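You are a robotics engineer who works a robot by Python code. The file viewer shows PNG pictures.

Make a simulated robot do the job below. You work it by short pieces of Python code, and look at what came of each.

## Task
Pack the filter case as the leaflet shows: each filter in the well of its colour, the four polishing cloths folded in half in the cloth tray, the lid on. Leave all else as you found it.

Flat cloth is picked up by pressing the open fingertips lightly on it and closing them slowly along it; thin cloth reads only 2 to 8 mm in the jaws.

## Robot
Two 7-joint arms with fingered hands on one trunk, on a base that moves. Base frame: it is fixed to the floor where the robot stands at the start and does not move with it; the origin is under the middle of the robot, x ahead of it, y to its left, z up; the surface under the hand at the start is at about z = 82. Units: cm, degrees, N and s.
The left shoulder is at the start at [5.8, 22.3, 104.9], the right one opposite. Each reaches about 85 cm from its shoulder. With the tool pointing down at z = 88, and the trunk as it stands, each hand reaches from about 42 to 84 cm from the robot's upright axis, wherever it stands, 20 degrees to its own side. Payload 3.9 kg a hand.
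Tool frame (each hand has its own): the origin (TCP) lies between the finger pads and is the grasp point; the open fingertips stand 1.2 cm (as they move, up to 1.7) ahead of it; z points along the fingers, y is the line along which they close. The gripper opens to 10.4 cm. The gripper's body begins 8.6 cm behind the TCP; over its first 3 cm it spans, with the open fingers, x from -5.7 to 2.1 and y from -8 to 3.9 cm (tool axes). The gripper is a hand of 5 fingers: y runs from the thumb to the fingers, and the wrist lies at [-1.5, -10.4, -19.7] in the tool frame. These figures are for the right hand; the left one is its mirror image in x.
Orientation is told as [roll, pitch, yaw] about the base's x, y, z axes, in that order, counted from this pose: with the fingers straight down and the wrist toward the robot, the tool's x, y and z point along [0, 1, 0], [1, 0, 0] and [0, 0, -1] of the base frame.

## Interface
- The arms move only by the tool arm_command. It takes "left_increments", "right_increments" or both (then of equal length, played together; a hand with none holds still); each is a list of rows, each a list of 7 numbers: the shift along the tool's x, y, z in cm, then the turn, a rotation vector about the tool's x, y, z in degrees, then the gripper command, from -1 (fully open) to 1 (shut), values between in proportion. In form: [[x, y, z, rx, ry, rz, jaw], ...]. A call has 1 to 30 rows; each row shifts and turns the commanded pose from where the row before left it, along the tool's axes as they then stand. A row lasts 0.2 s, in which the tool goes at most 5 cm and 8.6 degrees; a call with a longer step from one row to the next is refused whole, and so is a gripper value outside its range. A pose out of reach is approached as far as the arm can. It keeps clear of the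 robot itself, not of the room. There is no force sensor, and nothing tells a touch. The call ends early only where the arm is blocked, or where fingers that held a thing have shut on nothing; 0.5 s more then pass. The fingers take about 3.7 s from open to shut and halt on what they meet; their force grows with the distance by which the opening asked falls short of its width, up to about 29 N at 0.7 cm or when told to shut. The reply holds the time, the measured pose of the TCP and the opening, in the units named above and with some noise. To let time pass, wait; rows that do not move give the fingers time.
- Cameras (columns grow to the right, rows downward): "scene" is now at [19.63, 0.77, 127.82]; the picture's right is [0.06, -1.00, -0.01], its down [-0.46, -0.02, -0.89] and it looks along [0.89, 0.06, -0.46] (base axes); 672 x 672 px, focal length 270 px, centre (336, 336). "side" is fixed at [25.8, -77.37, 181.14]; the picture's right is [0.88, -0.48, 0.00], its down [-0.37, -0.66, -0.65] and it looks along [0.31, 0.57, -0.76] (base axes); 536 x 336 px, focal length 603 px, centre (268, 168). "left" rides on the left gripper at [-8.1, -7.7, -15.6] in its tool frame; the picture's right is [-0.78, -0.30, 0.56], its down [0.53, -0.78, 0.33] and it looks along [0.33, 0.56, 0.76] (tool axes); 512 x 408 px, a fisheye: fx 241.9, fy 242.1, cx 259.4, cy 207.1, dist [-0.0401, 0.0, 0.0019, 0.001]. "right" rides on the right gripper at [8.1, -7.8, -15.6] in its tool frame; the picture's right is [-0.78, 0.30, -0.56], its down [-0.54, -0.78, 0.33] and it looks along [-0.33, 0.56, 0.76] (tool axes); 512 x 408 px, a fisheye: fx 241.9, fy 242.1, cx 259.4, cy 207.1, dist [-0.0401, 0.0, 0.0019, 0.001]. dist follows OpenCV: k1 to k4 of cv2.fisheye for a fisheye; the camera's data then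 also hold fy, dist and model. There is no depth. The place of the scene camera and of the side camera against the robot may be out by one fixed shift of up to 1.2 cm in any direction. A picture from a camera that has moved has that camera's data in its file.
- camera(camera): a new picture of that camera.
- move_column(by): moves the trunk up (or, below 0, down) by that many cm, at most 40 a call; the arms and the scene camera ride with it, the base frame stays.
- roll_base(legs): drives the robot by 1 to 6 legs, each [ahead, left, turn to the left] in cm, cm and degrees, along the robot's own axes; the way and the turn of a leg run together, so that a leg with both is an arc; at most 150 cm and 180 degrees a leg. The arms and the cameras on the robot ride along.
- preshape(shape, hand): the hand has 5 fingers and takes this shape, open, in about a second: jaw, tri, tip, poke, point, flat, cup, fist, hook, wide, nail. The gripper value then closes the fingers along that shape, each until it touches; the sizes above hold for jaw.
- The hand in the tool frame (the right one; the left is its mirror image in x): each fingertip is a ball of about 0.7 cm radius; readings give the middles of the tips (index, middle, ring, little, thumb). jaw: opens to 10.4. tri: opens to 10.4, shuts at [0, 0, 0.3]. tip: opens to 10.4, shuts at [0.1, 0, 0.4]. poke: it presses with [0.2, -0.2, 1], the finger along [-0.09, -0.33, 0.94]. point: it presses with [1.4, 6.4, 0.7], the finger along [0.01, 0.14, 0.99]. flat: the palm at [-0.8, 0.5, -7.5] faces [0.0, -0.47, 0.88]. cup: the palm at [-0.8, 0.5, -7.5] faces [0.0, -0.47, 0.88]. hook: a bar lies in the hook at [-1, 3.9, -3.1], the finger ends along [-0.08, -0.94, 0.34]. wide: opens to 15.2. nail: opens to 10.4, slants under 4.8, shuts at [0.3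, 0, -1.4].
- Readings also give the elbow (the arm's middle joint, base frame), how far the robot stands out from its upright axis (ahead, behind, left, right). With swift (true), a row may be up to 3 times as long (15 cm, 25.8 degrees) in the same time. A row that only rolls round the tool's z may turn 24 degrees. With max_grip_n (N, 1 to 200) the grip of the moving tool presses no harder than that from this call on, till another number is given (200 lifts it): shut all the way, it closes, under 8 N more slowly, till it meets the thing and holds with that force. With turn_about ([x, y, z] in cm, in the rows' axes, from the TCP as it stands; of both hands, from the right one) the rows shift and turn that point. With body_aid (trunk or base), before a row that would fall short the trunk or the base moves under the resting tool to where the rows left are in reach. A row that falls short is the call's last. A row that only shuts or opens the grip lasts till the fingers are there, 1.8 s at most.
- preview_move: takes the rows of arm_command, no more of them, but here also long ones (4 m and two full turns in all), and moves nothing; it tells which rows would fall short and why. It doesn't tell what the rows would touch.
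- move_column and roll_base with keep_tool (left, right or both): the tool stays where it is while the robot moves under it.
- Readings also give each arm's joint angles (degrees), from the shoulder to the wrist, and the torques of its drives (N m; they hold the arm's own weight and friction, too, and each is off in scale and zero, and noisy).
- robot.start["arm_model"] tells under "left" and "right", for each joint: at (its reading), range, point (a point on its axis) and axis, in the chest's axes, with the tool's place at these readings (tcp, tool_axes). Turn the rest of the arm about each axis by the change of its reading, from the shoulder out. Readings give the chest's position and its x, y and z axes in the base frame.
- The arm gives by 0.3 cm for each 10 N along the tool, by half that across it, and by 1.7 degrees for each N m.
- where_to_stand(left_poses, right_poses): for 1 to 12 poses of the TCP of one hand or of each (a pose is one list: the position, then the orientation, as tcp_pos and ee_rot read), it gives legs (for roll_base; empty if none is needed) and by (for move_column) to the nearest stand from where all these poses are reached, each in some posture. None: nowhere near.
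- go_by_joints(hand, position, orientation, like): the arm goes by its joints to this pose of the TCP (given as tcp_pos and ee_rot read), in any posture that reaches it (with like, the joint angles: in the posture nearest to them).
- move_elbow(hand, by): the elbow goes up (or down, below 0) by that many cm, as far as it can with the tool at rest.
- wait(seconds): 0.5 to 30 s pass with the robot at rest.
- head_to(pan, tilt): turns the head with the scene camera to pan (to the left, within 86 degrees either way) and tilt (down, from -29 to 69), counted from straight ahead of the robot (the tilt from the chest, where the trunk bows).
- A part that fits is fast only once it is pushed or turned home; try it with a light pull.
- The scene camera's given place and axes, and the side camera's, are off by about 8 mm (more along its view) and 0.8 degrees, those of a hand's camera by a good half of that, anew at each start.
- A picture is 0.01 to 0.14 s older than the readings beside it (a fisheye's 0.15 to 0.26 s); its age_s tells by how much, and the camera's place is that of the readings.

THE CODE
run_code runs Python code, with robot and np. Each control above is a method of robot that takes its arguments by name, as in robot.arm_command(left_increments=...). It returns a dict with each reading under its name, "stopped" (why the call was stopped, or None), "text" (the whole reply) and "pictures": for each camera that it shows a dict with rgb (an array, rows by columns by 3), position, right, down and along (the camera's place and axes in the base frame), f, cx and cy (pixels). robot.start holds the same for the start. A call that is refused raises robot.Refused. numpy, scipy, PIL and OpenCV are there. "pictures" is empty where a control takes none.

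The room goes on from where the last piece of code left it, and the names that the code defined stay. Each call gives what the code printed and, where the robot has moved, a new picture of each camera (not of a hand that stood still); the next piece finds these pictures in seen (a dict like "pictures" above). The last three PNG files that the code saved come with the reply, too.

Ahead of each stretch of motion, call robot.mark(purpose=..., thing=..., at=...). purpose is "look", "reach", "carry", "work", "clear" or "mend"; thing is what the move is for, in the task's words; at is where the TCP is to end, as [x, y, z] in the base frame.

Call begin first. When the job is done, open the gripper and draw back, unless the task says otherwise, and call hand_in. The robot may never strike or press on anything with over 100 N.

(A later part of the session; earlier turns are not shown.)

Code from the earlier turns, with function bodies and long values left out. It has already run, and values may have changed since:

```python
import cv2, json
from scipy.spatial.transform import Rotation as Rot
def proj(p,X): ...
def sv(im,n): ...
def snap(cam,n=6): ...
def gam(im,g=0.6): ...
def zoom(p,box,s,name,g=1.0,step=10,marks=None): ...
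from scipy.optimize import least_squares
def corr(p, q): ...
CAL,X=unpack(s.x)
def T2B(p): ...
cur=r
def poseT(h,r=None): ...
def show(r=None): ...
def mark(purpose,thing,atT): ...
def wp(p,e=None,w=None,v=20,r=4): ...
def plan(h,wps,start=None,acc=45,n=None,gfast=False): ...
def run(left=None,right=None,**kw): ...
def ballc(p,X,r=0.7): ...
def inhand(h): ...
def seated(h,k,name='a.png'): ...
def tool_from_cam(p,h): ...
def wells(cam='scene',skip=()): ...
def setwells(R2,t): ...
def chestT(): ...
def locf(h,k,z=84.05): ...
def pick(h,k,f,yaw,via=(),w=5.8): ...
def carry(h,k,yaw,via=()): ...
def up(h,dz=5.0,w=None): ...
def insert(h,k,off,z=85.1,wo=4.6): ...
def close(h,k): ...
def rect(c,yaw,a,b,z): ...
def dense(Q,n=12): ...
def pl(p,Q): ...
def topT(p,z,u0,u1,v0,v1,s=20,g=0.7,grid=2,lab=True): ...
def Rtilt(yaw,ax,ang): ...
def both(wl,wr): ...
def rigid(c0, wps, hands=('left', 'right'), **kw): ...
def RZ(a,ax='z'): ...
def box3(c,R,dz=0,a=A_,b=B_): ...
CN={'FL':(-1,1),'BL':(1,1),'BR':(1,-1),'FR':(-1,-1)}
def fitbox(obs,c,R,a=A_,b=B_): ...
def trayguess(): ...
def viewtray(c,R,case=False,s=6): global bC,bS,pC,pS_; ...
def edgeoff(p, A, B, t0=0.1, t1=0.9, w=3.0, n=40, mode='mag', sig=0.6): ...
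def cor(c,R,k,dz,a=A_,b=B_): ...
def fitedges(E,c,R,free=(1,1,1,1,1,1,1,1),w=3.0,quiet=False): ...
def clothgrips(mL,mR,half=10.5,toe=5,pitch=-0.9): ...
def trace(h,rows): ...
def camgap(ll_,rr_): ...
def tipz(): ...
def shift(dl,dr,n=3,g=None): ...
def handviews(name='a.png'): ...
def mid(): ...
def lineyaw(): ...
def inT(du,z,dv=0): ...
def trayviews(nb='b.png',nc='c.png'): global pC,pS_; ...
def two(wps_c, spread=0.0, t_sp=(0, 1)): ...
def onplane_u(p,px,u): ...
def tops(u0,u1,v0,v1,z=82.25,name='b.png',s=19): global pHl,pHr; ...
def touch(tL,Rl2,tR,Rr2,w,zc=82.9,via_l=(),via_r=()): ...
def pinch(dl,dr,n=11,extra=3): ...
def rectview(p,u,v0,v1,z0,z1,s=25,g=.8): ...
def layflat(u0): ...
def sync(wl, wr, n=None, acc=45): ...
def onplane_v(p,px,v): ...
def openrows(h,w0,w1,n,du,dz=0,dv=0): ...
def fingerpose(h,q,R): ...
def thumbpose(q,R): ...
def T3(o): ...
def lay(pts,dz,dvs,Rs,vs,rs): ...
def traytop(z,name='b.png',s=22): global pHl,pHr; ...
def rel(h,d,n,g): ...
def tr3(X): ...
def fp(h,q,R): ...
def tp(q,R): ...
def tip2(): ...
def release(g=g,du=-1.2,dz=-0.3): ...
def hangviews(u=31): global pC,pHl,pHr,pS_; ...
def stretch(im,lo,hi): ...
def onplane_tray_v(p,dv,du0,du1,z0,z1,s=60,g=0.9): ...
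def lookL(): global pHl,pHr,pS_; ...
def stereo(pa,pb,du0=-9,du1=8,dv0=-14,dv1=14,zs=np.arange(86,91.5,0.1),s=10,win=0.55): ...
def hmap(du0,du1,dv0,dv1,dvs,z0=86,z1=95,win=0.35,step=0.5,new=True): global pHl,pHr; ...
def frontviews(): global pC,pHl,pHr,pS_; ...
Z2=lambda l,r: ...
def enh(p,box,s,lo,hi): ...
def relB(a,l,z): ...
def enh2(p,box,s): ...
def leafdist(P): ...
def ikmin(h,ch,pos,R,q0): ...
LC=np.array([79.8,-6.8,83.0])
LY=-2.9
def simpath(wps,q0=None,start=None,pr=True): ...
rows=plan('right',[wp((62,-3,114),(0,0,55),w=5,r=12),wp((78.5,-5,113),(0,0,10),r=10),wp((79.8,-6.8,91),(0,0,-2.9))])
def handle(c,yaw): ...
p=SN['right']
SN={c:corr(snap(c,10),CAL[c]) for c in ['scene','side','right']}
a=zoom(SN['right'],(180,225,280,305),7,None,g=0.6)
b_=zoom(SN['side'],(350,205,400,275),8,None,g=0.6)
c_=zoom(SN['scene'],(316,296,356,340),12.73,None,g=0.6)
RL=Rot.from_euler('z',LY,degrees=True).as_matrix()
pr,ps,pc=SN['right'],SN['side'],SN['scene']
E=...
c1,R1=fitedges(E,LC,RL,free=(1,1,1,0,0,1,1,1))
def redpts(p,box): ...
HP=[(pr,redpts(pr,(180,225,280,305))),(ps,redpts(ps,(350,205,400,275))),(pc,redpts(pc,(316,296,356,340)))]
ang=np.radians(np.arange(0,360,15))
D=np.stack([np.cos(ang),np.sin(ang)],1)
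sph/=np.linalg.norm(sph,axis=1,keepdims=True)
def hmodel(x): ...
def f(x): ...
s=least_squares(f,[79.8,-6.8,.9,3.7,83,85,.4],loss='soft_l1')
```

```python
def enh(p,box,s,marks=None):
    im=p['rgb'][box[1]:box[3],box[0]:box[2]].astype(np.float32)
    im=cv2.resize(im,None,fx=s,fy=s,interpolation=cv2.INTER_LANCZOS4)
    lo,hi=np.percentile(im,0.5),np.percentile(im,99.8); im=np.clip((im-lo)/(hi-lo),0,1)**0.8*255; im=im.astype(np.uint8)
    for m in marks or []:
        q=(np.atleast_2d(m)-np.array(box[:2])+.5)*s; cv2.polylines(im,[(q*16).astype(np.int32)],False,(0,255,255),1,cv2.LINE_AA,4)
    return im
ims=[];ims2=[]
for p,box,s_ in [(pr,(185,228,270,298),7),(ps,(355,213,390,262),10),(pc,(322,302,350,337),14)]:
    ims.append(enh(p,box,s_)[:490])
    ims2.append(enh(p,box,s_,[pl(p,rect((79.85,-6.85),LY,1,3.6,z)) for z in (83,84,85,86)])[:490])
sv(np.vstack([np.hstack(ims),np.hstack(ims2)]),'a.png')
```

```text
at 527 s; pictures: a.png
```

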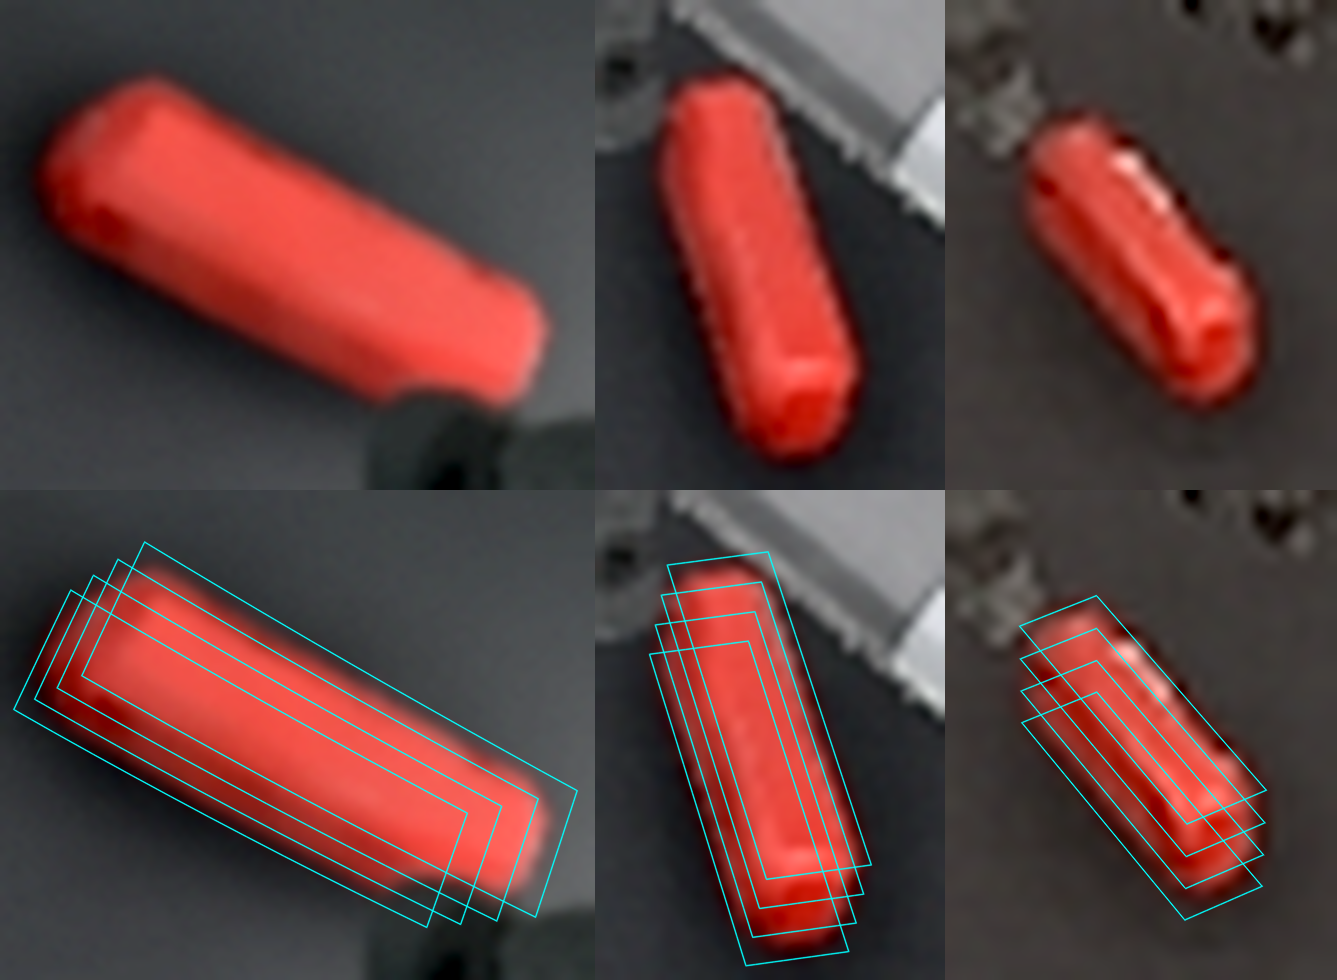

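```python
mark('reach','lid',(79.88,-6.85,84.6))
p,R=poseT('right')
r=run(right=plan('right',[wp((79.88,-6.85,84.6),(0,0,-2.85),w=4,v=12)]))
show()
r=run(right=[[0,0,0,0,0,0,1]]*2,max_grip_n=30); show()
SN={c:corr(snap(c,8),CAL[c]) for c in ['scene','side','right']}
LID1=dict(SN); P1=poseT('right'); print(np.round(cur['right_fingertips'],2))
p=SN['right']
sv(zoom(p,(0,0,512,408),2.2,None,g=0.7,step=20,marks=[pl(p,rect(c1,-2.85,9.61,15.87,83))]),'a.png')
```

```text
t 527.9 base [ 40.76 -64.22  91.4 ] chest z 125.02
  left [ 14.09 -25.62 100.96] [ 0.1  0.  91.1] w 3.76 tip q [77.8, 72.7, -86.1, 134.7, 47.6, -71.0, 68.7] elb [-13. -53. 123.]
  right [79.78 -6.85 84.59] [-0.3  0.2 -2.8] w 3.99 tri q [65.0, 31.3, -79.0, 50.5, 41.5, -91.0, 117.5] elb [ 78. -36. 113.]
t 530.3 base [ 40.76 -64.22  91.4 ] chest z 125.02
  left [ 14.08 -25.6  100.95] [ 0.1  0.  91.1] w 3.76 tip q [77.8, 72.6, -86.1, 134.6, 47.6, -71.0, 68.6] elb [-13. -53. 123.]
  right [79.78 -6.84 84.62] [-0.4  0.2 -2.8] w 0.93 tri q [65.0, 31.3, -79.0, 50.5, 41.5, -91.1, 117.5] elb [ 78. -36. 113.]
[[ 1.2   1.15  0.35]
 [-1.14  1.19  0.26]
 [-2.52 -0.56 -6.32]
 [-3.53 -0.7  -6.84]
 [ 0.06 -1.41  0.29]]
at 530 s; pictures: scene, right, side, a.png
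```

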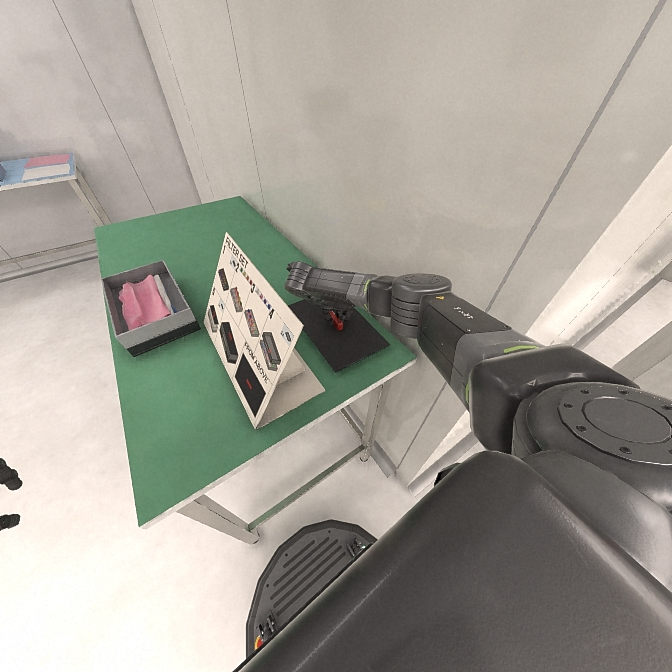

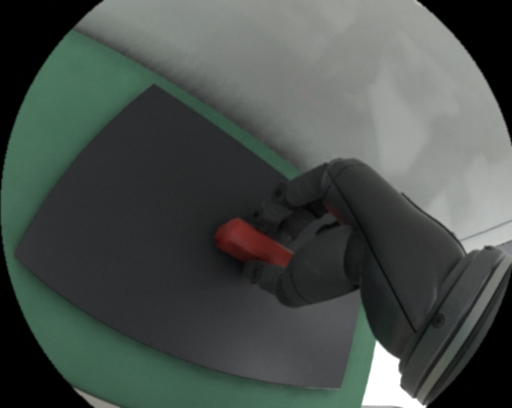

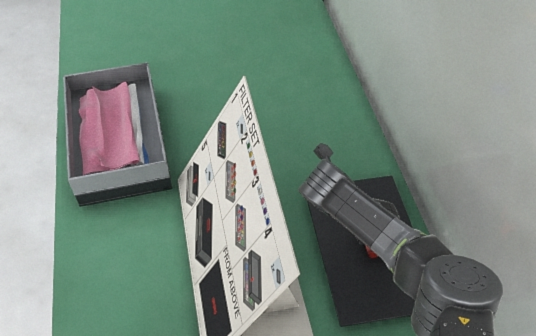

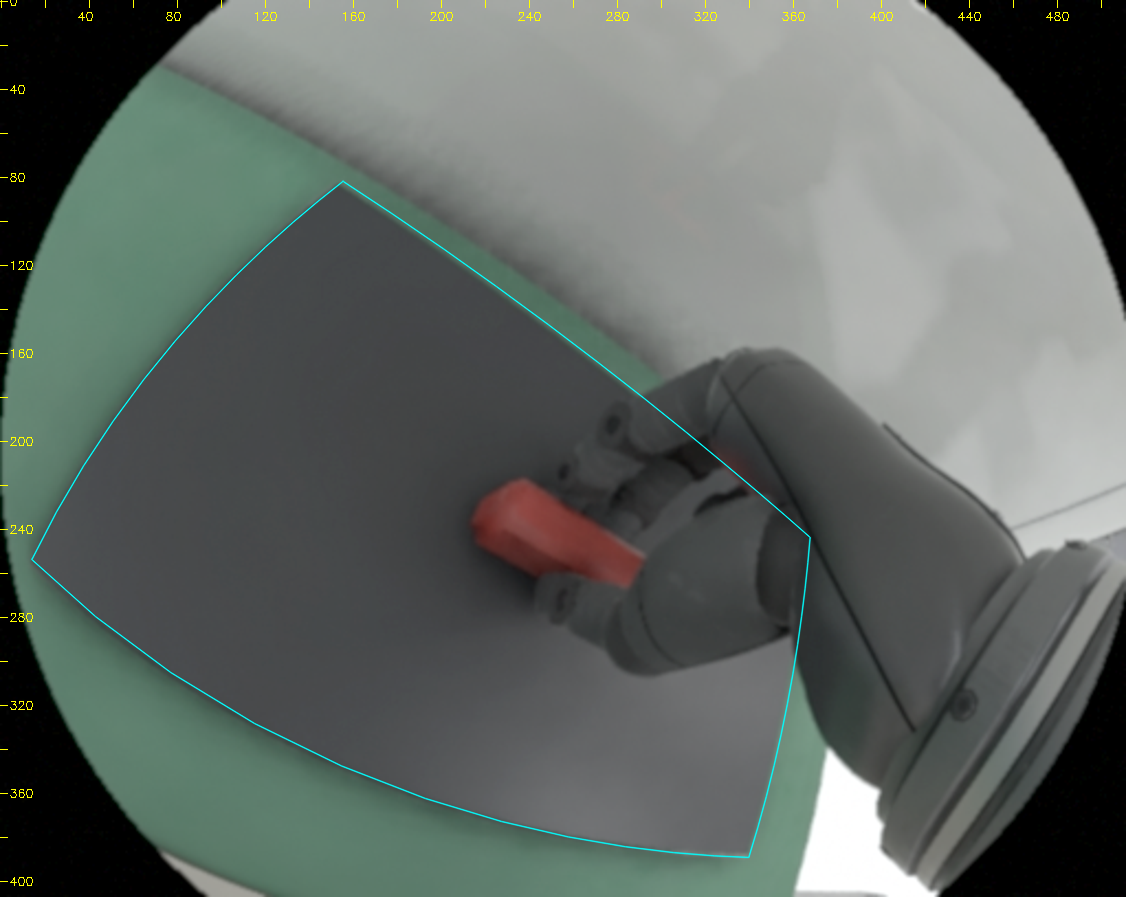

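```python
mark('carry','lid',(78.8,-6.3,98))
r=run(right=plan('right',[wp((79.7,-6.85,89),w=0,v=6,r=2),wp((78.8,-6.3,98),(0,0,-2.85),v=14)])); show()
SN={c:corr(snap(c,8),CAL[c]) for c in ['scene','side','right']}
def lidpose(P=None):
    p,R=P or poseT('right'); return p+R@LT,R@LR
LT=P1[1].T@(c1+[-.12,0,0]-P1[0]); LR=P1[1].T@R1
c,R=lidpose(); p=SN['right']
sv(zoom(p,(0,0,512,408),2.2,None,g=0.7,step=20,marks=[pl(p,box3(c,R,0,9.61,15.87))]),'a.png')
sv(np.hstack([zoom(SN['side'],(300,90,470,300),3.2,None,g=0.7,marks=[pl(SN['side'],box3(c,R,0,9.61,15.87))]),zoom(SN['scene'],(280,225,420,365),4.8,None,g=0.7,marks=[pl(SN['scene'],box3(c,R,0,9.61,15.87))])]),'b.png')
```

```text
t 532.6 base [ 40.76 -64.22  91.4 ] chest z 125.09
  left [ 14.11 -25.6  100.96] [ 0.1  0.  91.1] w 3.76 tip q [77.7, 72.7, -86.2, 134.7, 47.4, -70.9, 68.7] elb [-13. -53. 123.]
  right [78.88 -6.35 97.91] [ 0.1  0.  -3.3] w 0.82 tri q [76.3, 36.6, -77.7, 63.3, 45.4, -106.3, 115.9] elb [ 80. -35. 119.]
at 533 s; pictures: scene, right, side, a.png, b.png
```

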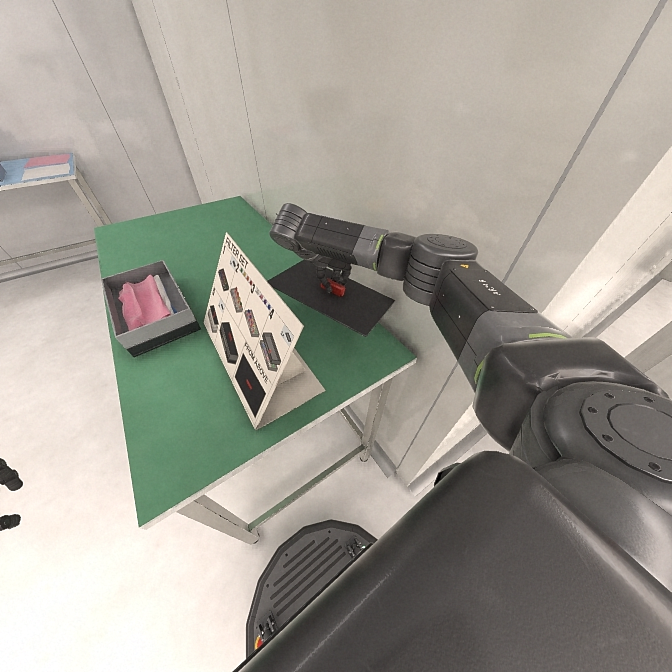

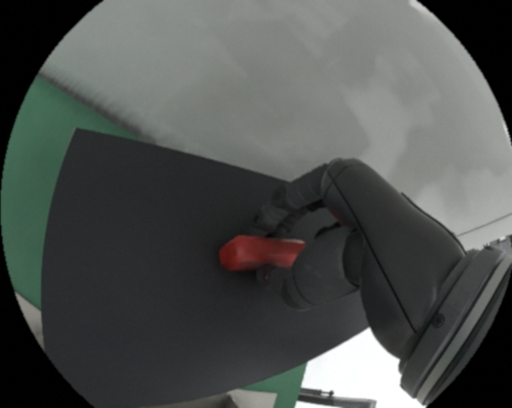

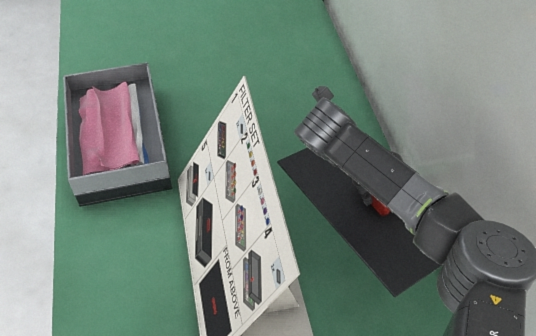

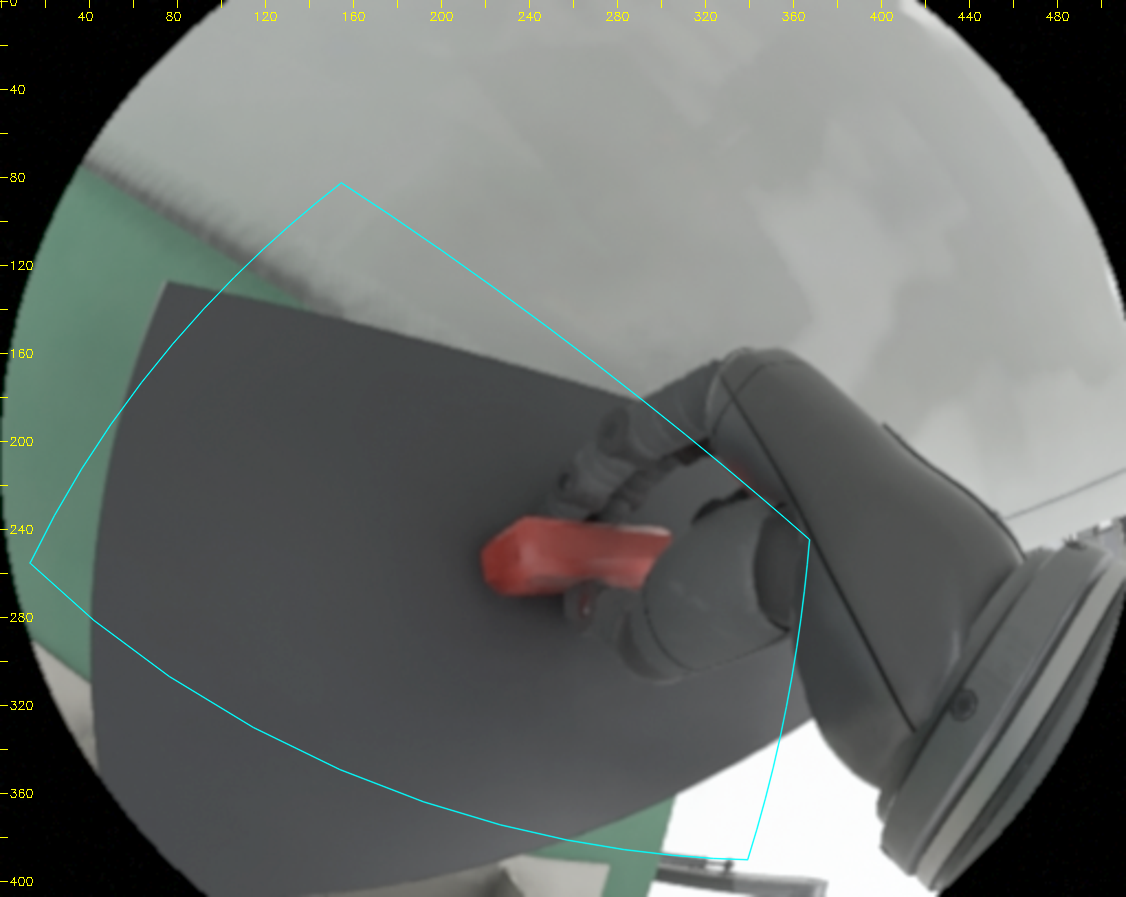

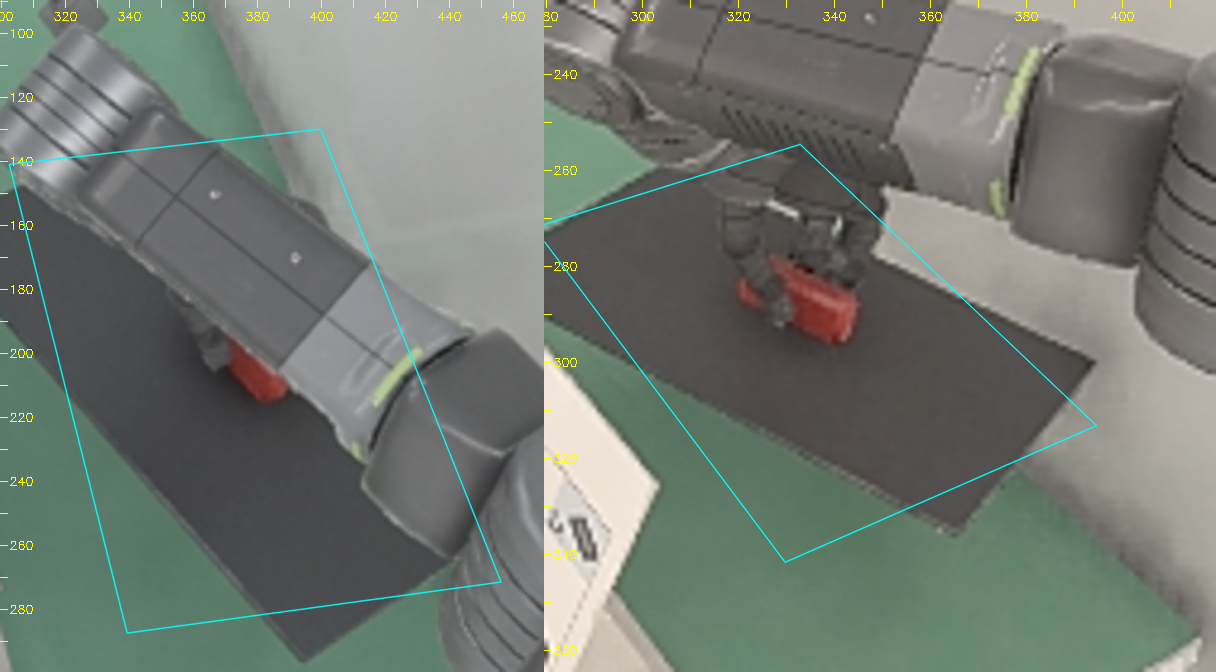

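```python
print(np.round(cur['right_fingertips'],2), cur['right_width']); print(cur['text'][:1500])
pr,ps,pc=SN['right'],SN['side'],SN['scene']
obs=[(pr,'BL',0,(75.5,127.3)),(ps,'FR',0,(394.3,295.3)),(ps,'FL',0,(278,161)),(pc,'FR',0,(365.5,335)),(pc,'BR',0,(394.5,300.3)),(pc,'FL',0,(272,281))]
cL,RLd=fitbox([(a,k,d,np.array(uv)) for a,k,d,uv in obs],c,Rot.from_euler('z',25,degrees=True).as_matrix(),9.6,15.85)
print(box3(cL,RLd,0,9.6,15.85).round(1)); print(leafdist(box3(cL,RLd,0,9.6,15.85)).round(1))
sv(zoom(pr,(200,170,340,320),7,None,g=0.55),'a.png')
sv(zoom(pc,(305,255,365,305),18,None,g=0.6),'b.png')
sv(zoom(pr,(0,0,512,408),2.2,None,g=0.7,step=20,marks=[pl(pr,box3(cL,RLd,0,9.61,15.87))]),'c.png')
```

```text
[[ 1.3   0.66  0.31]
 [-0.46  1.59  0.46]
 [-2.68 -0.39 -6.57]
 [-3.63 -0.58 -6.98]
 [-0.66 -1.3   0.18]] 0.82
time_s: 532.6
left_tcp_pos: [5.91, -28.63, 100.96]
left_ee_rot: [0.1, 0.0, 73.9]
left_width: 3.76
left_shape: tip
left_fingertips: [[-0.06, 2.54, 0.38], [0.82, -0.39, -4.84], [2.54, -0.64, -5.59], [3.53, -0.82, -6.2], [0.04, -2.6, 0.3]]
left_joint angles: [77.7, 72.7, -86.2, 134.7, 47.4, -70.9, 68.7]
left_joint torques: [9.84, 2.58, 5.45, -0.68, -0.48, 0.44, 0.1]
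left_elbow: [-27.6, -46.6, 122.7]
right_tcp_pos: [73.47, -29.39, 97.91]
right_ee_rot: [0.1, 0.0, -20.5]
right_width: 0.82
right_shape: tri
right_fingertips: [[1.3, 0.66, 0.31], [-0.46, 1.59, 0.46], [-2.68, -0.39, -6.57], [-3.63, -0.58, -6.98], [-0.66, -1.3, 0.18]]
right_joint angles: [76.3, 36.6, -77.7, 63.3, 45.4, -106.3, 115.9]
right_joint torques: [18.37, 0.6, 5.43, 0.74, -0.99, -0.34, -0.04]
right_elbow: [66.3, -57.5, 119.0]
right joints allow a turn about the tool's z of: [40.0, -170.0]
trunk travel left (down, up): [-36.5, 2.6]
robot x, y, heading: [19.95, -73.4, 74.2]
stands out: [61.0, 32.0, 60.0, 47.0]
chest position: [19.2, -75.8, 125.09]
chest axes: [[0.2745, 0.9616, -0.0051], [-0.9616, 0.2745, 0.0], [0.0014, 0.0048, 1.0]]
head pan, tilt: [-35.1, 48.1]
fit [78.94 -6.16 95.54] [ 4.46  9.24 24.01] res [ 0.1 -0.2  0.7 -0.7 -0.4 -0.4 -0.1  0.5  0.8  1.3 -7.1  1.9]
[[ 64.    4.5  98.3]
 [ 81.3  12.2  95.2]
 [ 93.8 -16.8  92.8]
 [ 76.5 -24.5  95.9]
 [ 64.    4.5  98.3]]
[ 2.2 19.  31.  14.3  2.2]
at 533 s; pictures: a.png, b.png, c.png
```

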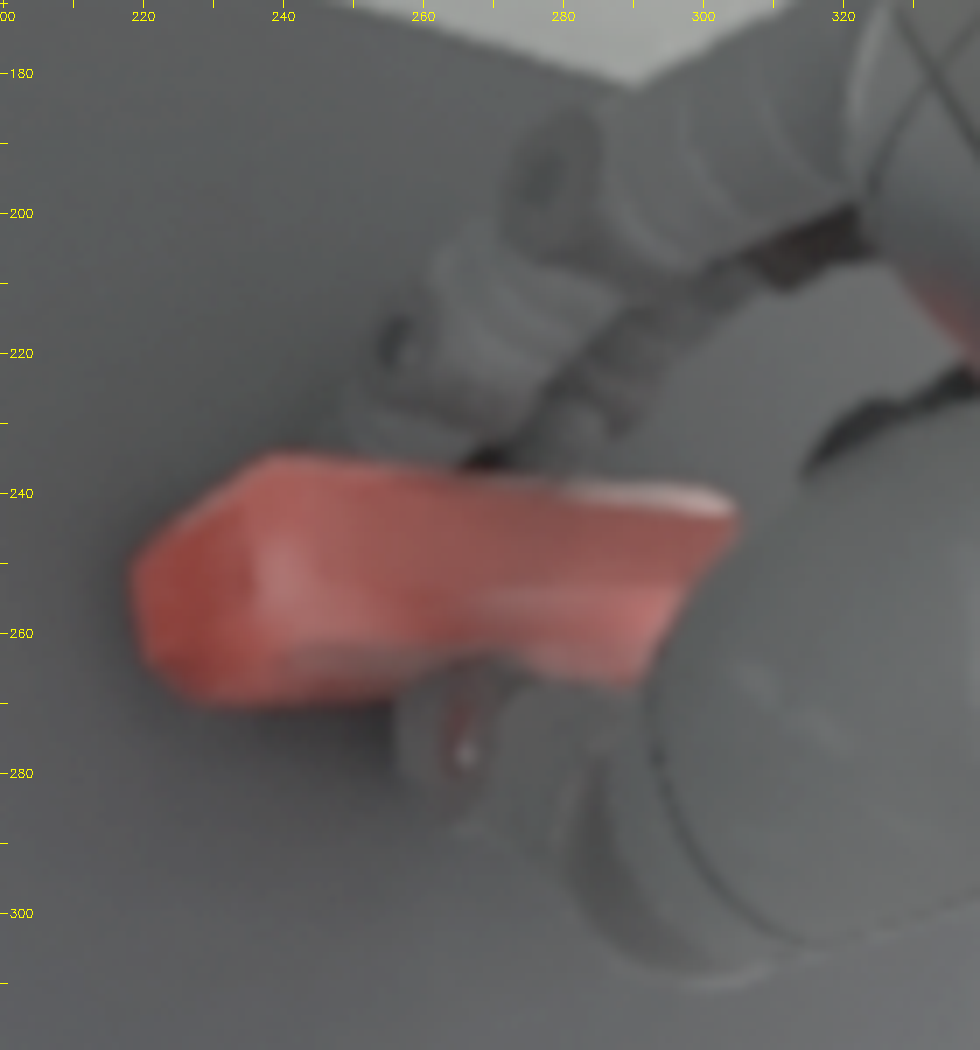

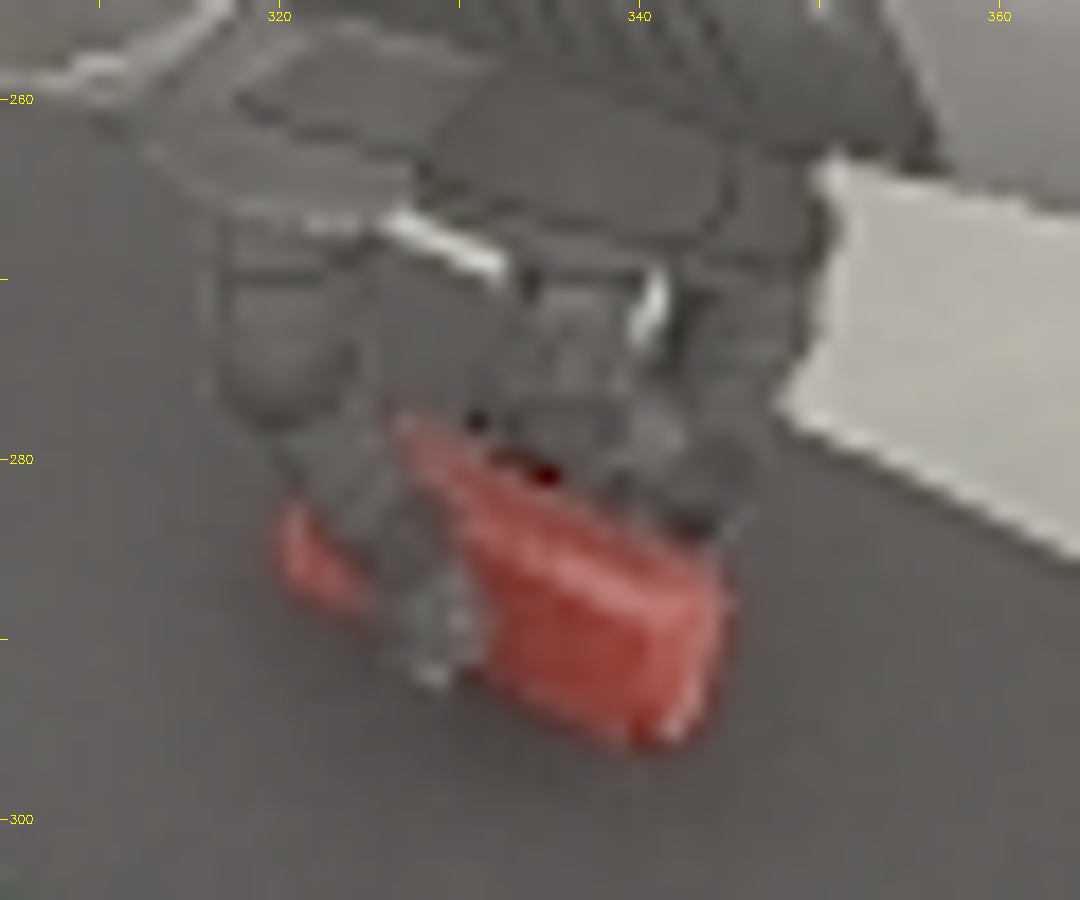

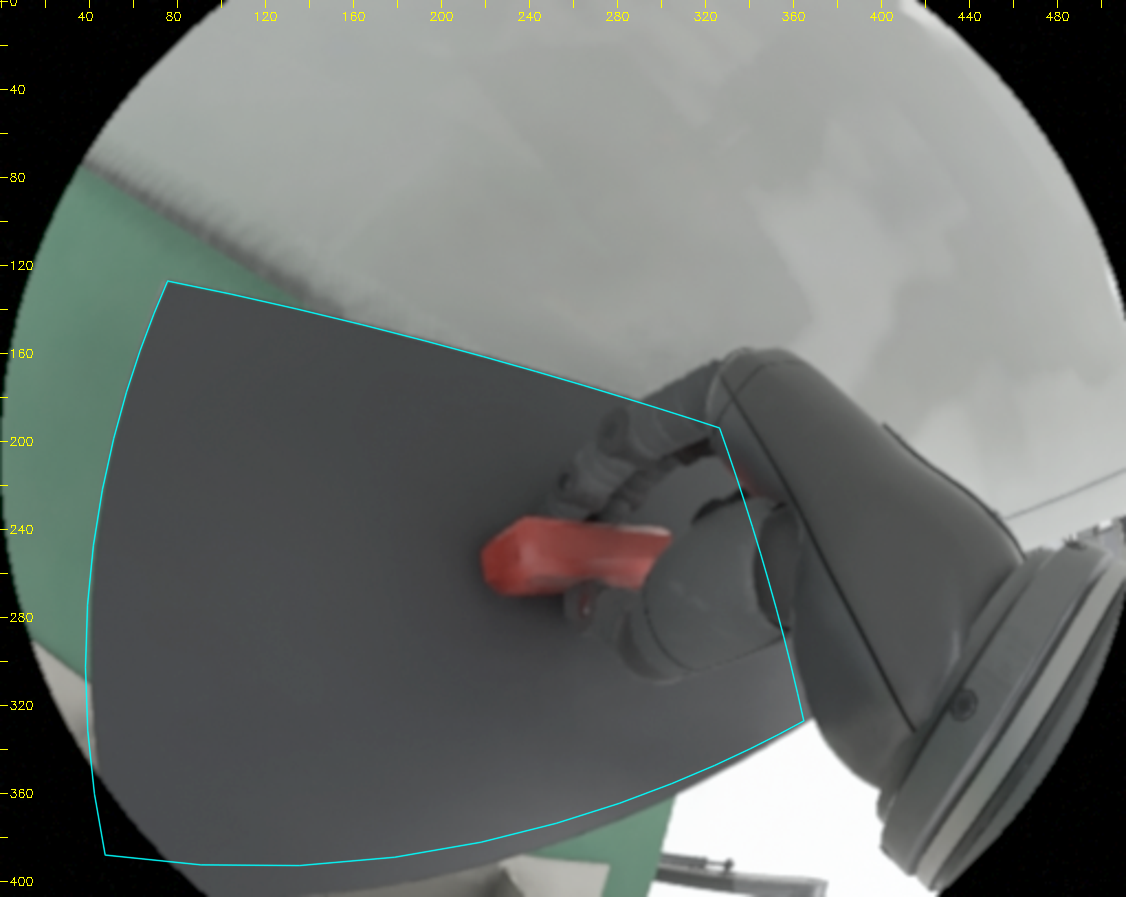

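```python
obs=[(pr,'BL',0,(75.5,127.3)),(ps,'FR',0,(394.3,295.3)),(ps,'FL',0,(278,161)),(pc,'FR',0,(365.5,335)),(pc,'BR',0,(394.5,300.3))]
cL,RLd=fitbox([(a,k,d,np.array(uv)) for a,k,d,uv in obs],cL,RLd,9.6,15.85)
E=[(pr,'FL',0,'BL',0,.55,.75,'mag'),(pr,'FL',0,'BL',0,.75,.95,'mag'),(pr,'BL',0,'BR',0,.03,.15,'mag'),(pr,'BL',0,'BR',0,.2,.45,'mag'),(pr,'BL',0,'BR',0,.45,.7,'mag'),
   (pr,'FL',0,'FR',0,.3,.45,'mag'),(pr,'FL',0,'FR',0,.5,.6,'mag'),(pr,'FL',0,'FR',0,.7,.9,'mag'),
   (ps,'FL',0,'FR',0,.05,.45,'green'),(ps,'FL',0,'FR',0,.55,.95,'green'),(ps,'FR',0,'BR',0,.05,.5,'green'),
   (pc,'FL',0,'FR',0,.1,.5,'green'),(pc,'FL',0,'FR',0,.5,.95,'green'),(pc,'FR',0,'BR',0,.05,.3,'green'),(pc,'FR',0,'BR',0,.5,.95,'mag'),(pc,'BL',0,'BR',0,.55,.95,'mag'),(pc,'FL',0,'BL',0,.1,.45,'green')]
for it in range(2): cL,RLd=fitedges(E,cL,RLd,w=5)
print(box3(cL,RLd,0,9.5,15.67).round(1))
sv(zoom(pr,(0,0,512,408),2.2,None,g=0.7,step=20,marks=[pl(pr,box3(cL,RLd,0,9.61,15.87))]),'a.png')
sv(zoom(pc,(250,200,450,380),5.5,None,g=1.2,marks=[proj(pc,T2B([[u_,-60,82],[u_,40,82]])) for u_ in (91.5,)]),'b.png')
sv(zoom(ps,(250,60,536,336),4,None,g=0.8,marks=[pl(ps,box3(cL,RLd,0,9.61,15.87))]),'c.png')
```

```text
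fit [78.89 -6.18 95.59] [ 4.12  8.7  23.93] res [ 0.  -0.1  0.4 -0.7 -0.7  0.1 -0.3  0.5  0.9  0.8]
offs [-1.8 -1.7 -0.9 -0.8 -0.6 -4.6  3.3  4.2  1.8  2.4  2.2  0.1  0.8  1.4  0.1 -1.4 -2.4] g [ 24.  26.  21.  39.  42.   1.   1. 102.   8.   7.   7.   8.   7.   8.  63.  91.  10.]
res [-0.3  0.2 -0.1  0.   0.1  4.7 -1.   0.  -0.6 -0.3 -0.1  1.   0.3 -0.3  1.1 -0.2  2.4]
pose [78.54 -6.59 96.08] [ 2.24  4.97 22.09] size 9.17 16.09
offs [-4.7 -4.7  3.2  2.9  2.4  5.   3.  -2.6 -1.  -1.4  2.8 -1.9 -1.2  2.   0.3  0.8 -3.4] g [24. 27. 20. 40. 41.  2. 19. 91.  8.  7.  7.  8.  7.  8. 60. 85. 10.]
res [ 0.3 -0.7 -0.2  0.   0.3  0.2 -1.5  0.5 -0.  -0.4 -0.1  0.4 -0.  -0.1  0.3 -0.1  0.7]
pose [78.31 -6.87 96.56] [ 5.03  5.39 24.19] size 9.19 15.76
[[ 63.4   3.5  98.8]
 [ 80.7  11.3  97. ]
 [ 93.2 -17.3  94.3]
 [ 76.  -25.   96.1]
 [ 63.4   3.5  98.8]]
at 533 s; pictures: a.png, b.png, c.png
```

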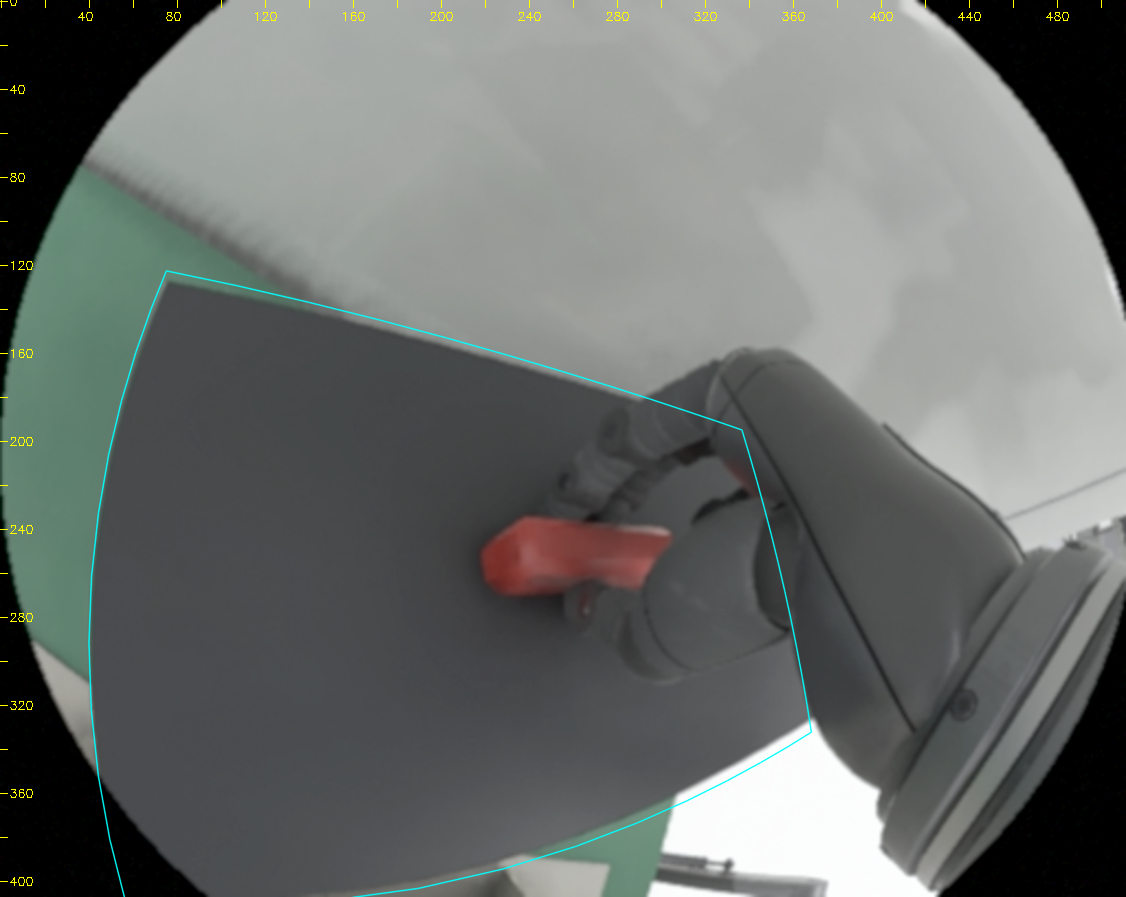

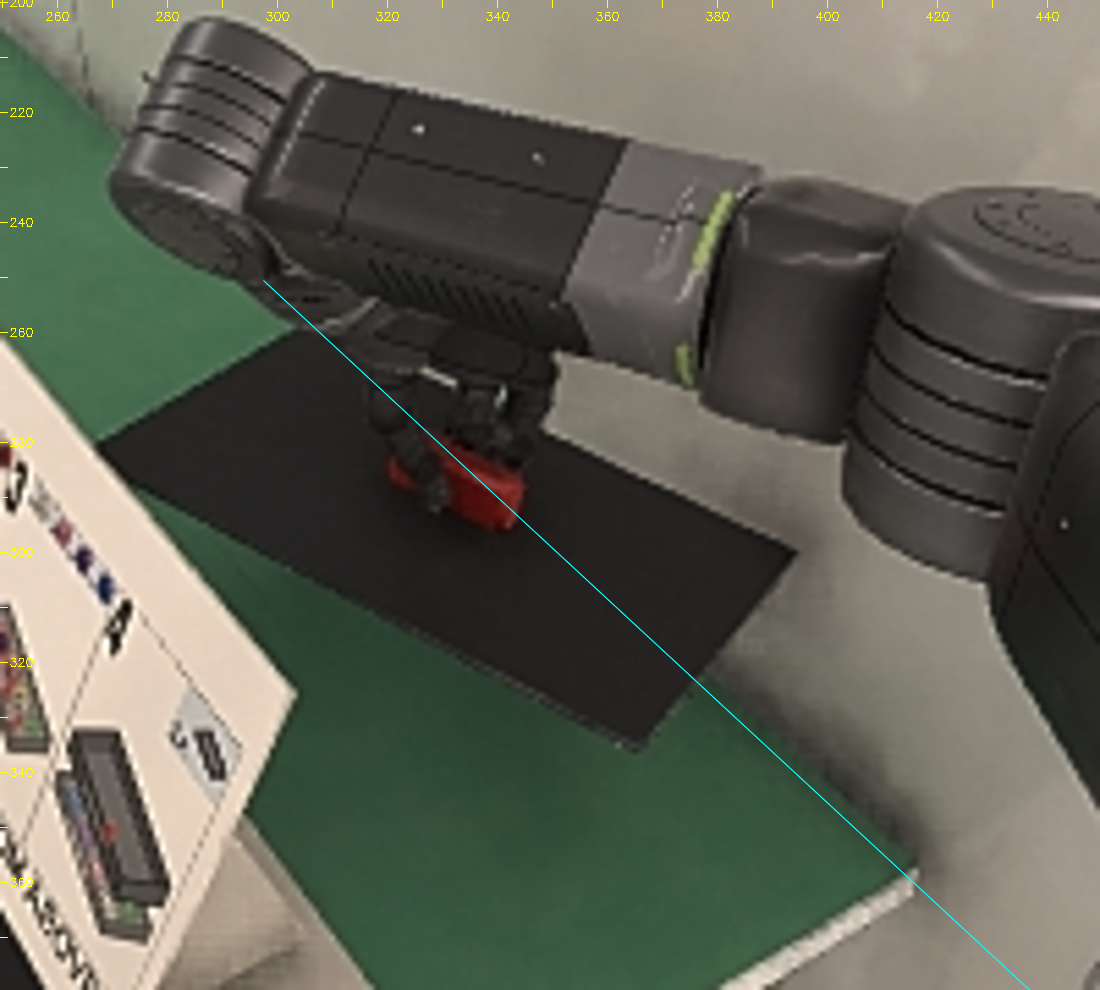

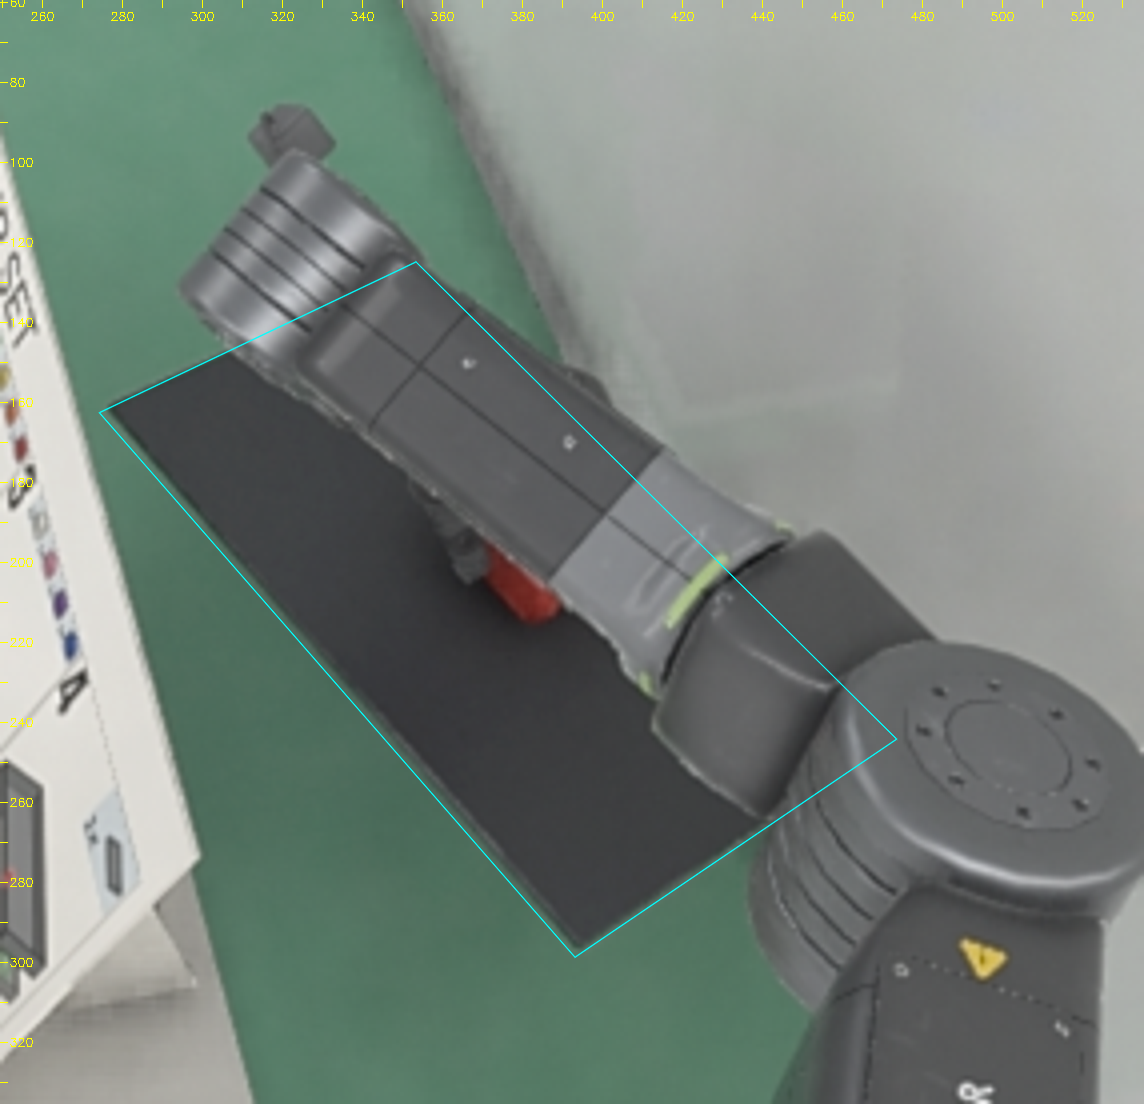

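```python
mark('mend','lid',(78.7,-6.4,89))
r=run(right=plan('right',[wp((78.6,-6.4,95),(0,0,-14),v=8,r=2),wp((78.7,-6.4,89),(0,0,-15),v=8)])); show()
print(np.round(cur['right_fingertips'],2))
prv=pr
SN={c:corr(snap(c,8),CAL[c]) for c in ['scene','side','right']}
pr,ps,pc=SN['right'],SN['side'],SN['scene']
sv(np.hstack([gam(prv['rgb'],.7),gam(pr['rgb'],.7)]),'a.png')
```

```text
t 535.5 base [ 40.76 -64.22  91.4 ] chest z 125.09
  left [ 14.08 -25.6  100.95] [ 0.1  0.  91.1] w 3.76 tip q [77.7, 72.7, -86.2, 134.7, 47.4, -71.0, 68.7] elb [-13. -53. 123.]
  right [78.74 -6.34 89.02] [  0.1  -0.1 -14.7] w 0.99 tri q [69.1, 27.8, -76.2, 45.9, 43.1, -100.4, 123.3] elb [ 76. -34. 115.]
[[ 0.24  1.32  0.35]
 [-0.89  1.1   0.3 ]
 [-2.68 -0.39 -6.57]
 [-3.63 -0.58 -6.98]
 [ 0.1  -1.38  0.29]]
at 535 s; pictures: scene, right, side, a.png
```

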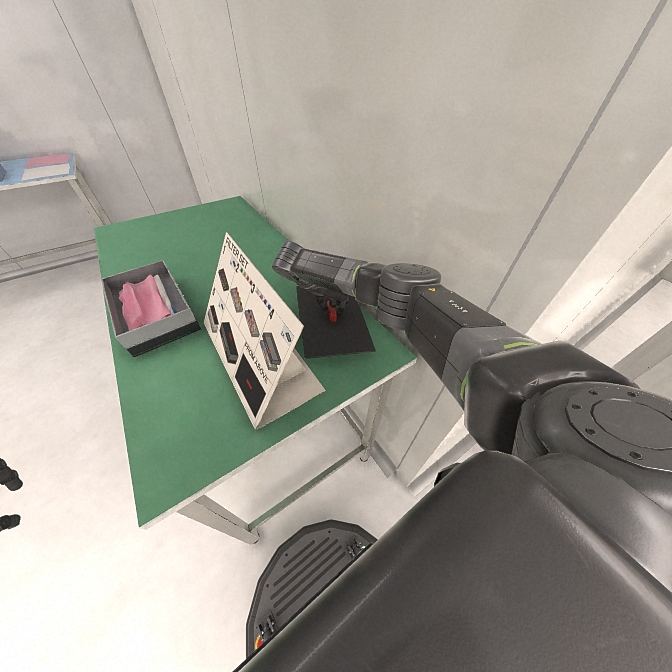

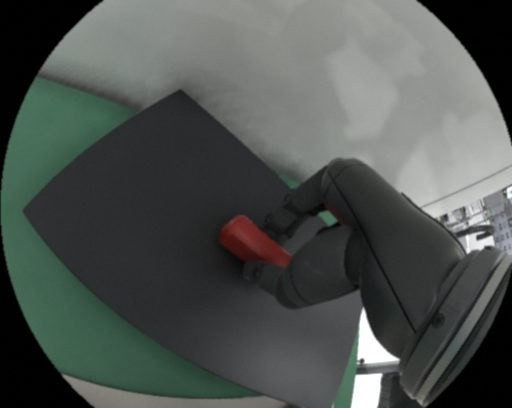

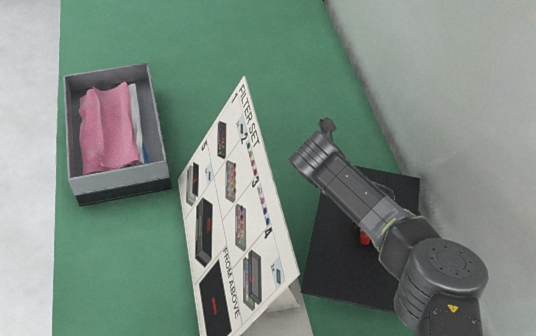

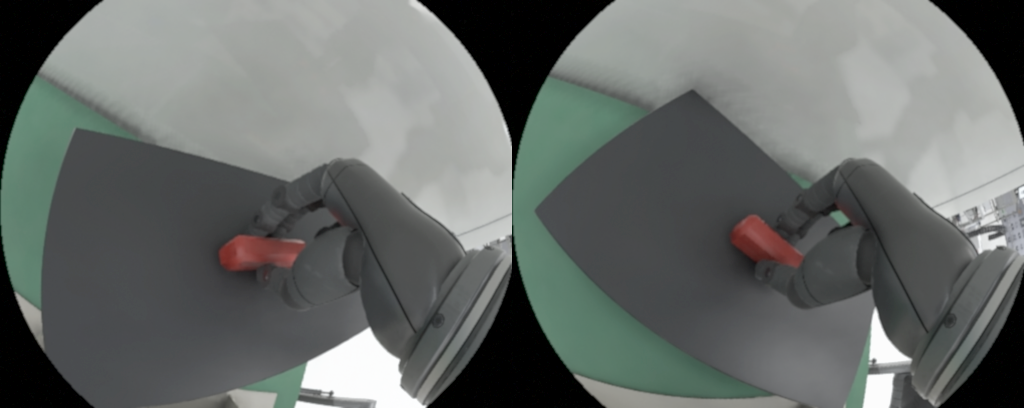

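```python
obs=[(pr,'BL',0,(181,89)),(pr,'FL',0,(23,210)),(ps,'FR',0,(300.3,291)),(ps,'BL',0,(420,177.5)),(pc,'FR',0,(305,357.5)),(pc,'BR',0,(374.5,350.5))]
cL,RLd=fitbox([(a,k,d,np.array(uv)) for a,k,d,uv in obs],np.array([78.7,-6.4,87.4]),Rot.from_euler('z',-25,degrees=True).as_matrix(),9.6,15.85)
print(box3(cL,RLd,0,9.5,15.67).round(1))
sv(zoom(pr,(0,0,512,408),2.2,None,g=0.7,step=20,marks=[pl(pr,box3(cL,RLd,0,9.61,15.87))]),'a.png')
sv(np.hstack([zoom(ps,(280,150,460,336),4,None,g=0.7,marks=[pl(ps,box3(cL,RLd,0,9.61,15.87))]),zoom(pc,(285,260,395,384),6,None,g=0.7,marks=[pl(pc,box3(cL,RLd,0,9.61,15.87))])]),'b.png')
```

```text
fit [78.69 -6.47 87.4 ] [ -1.86   2.86 -24.6 ] res [-0.3 -0.3 -0.2  0.2 -0.1 -0.1  1.9  0.7 -0.8  0.   1.6  0.4]
[[ 76.6  11.7  87.4]
 [ 93.8   3.8  86.4]
 [ 80.8 -24.7  87.4]
 [ 63.6 -16.8  88.4]
 [ 76.6  11.7  87.4]]
at 535 s; pictures: a.png, b.png
```

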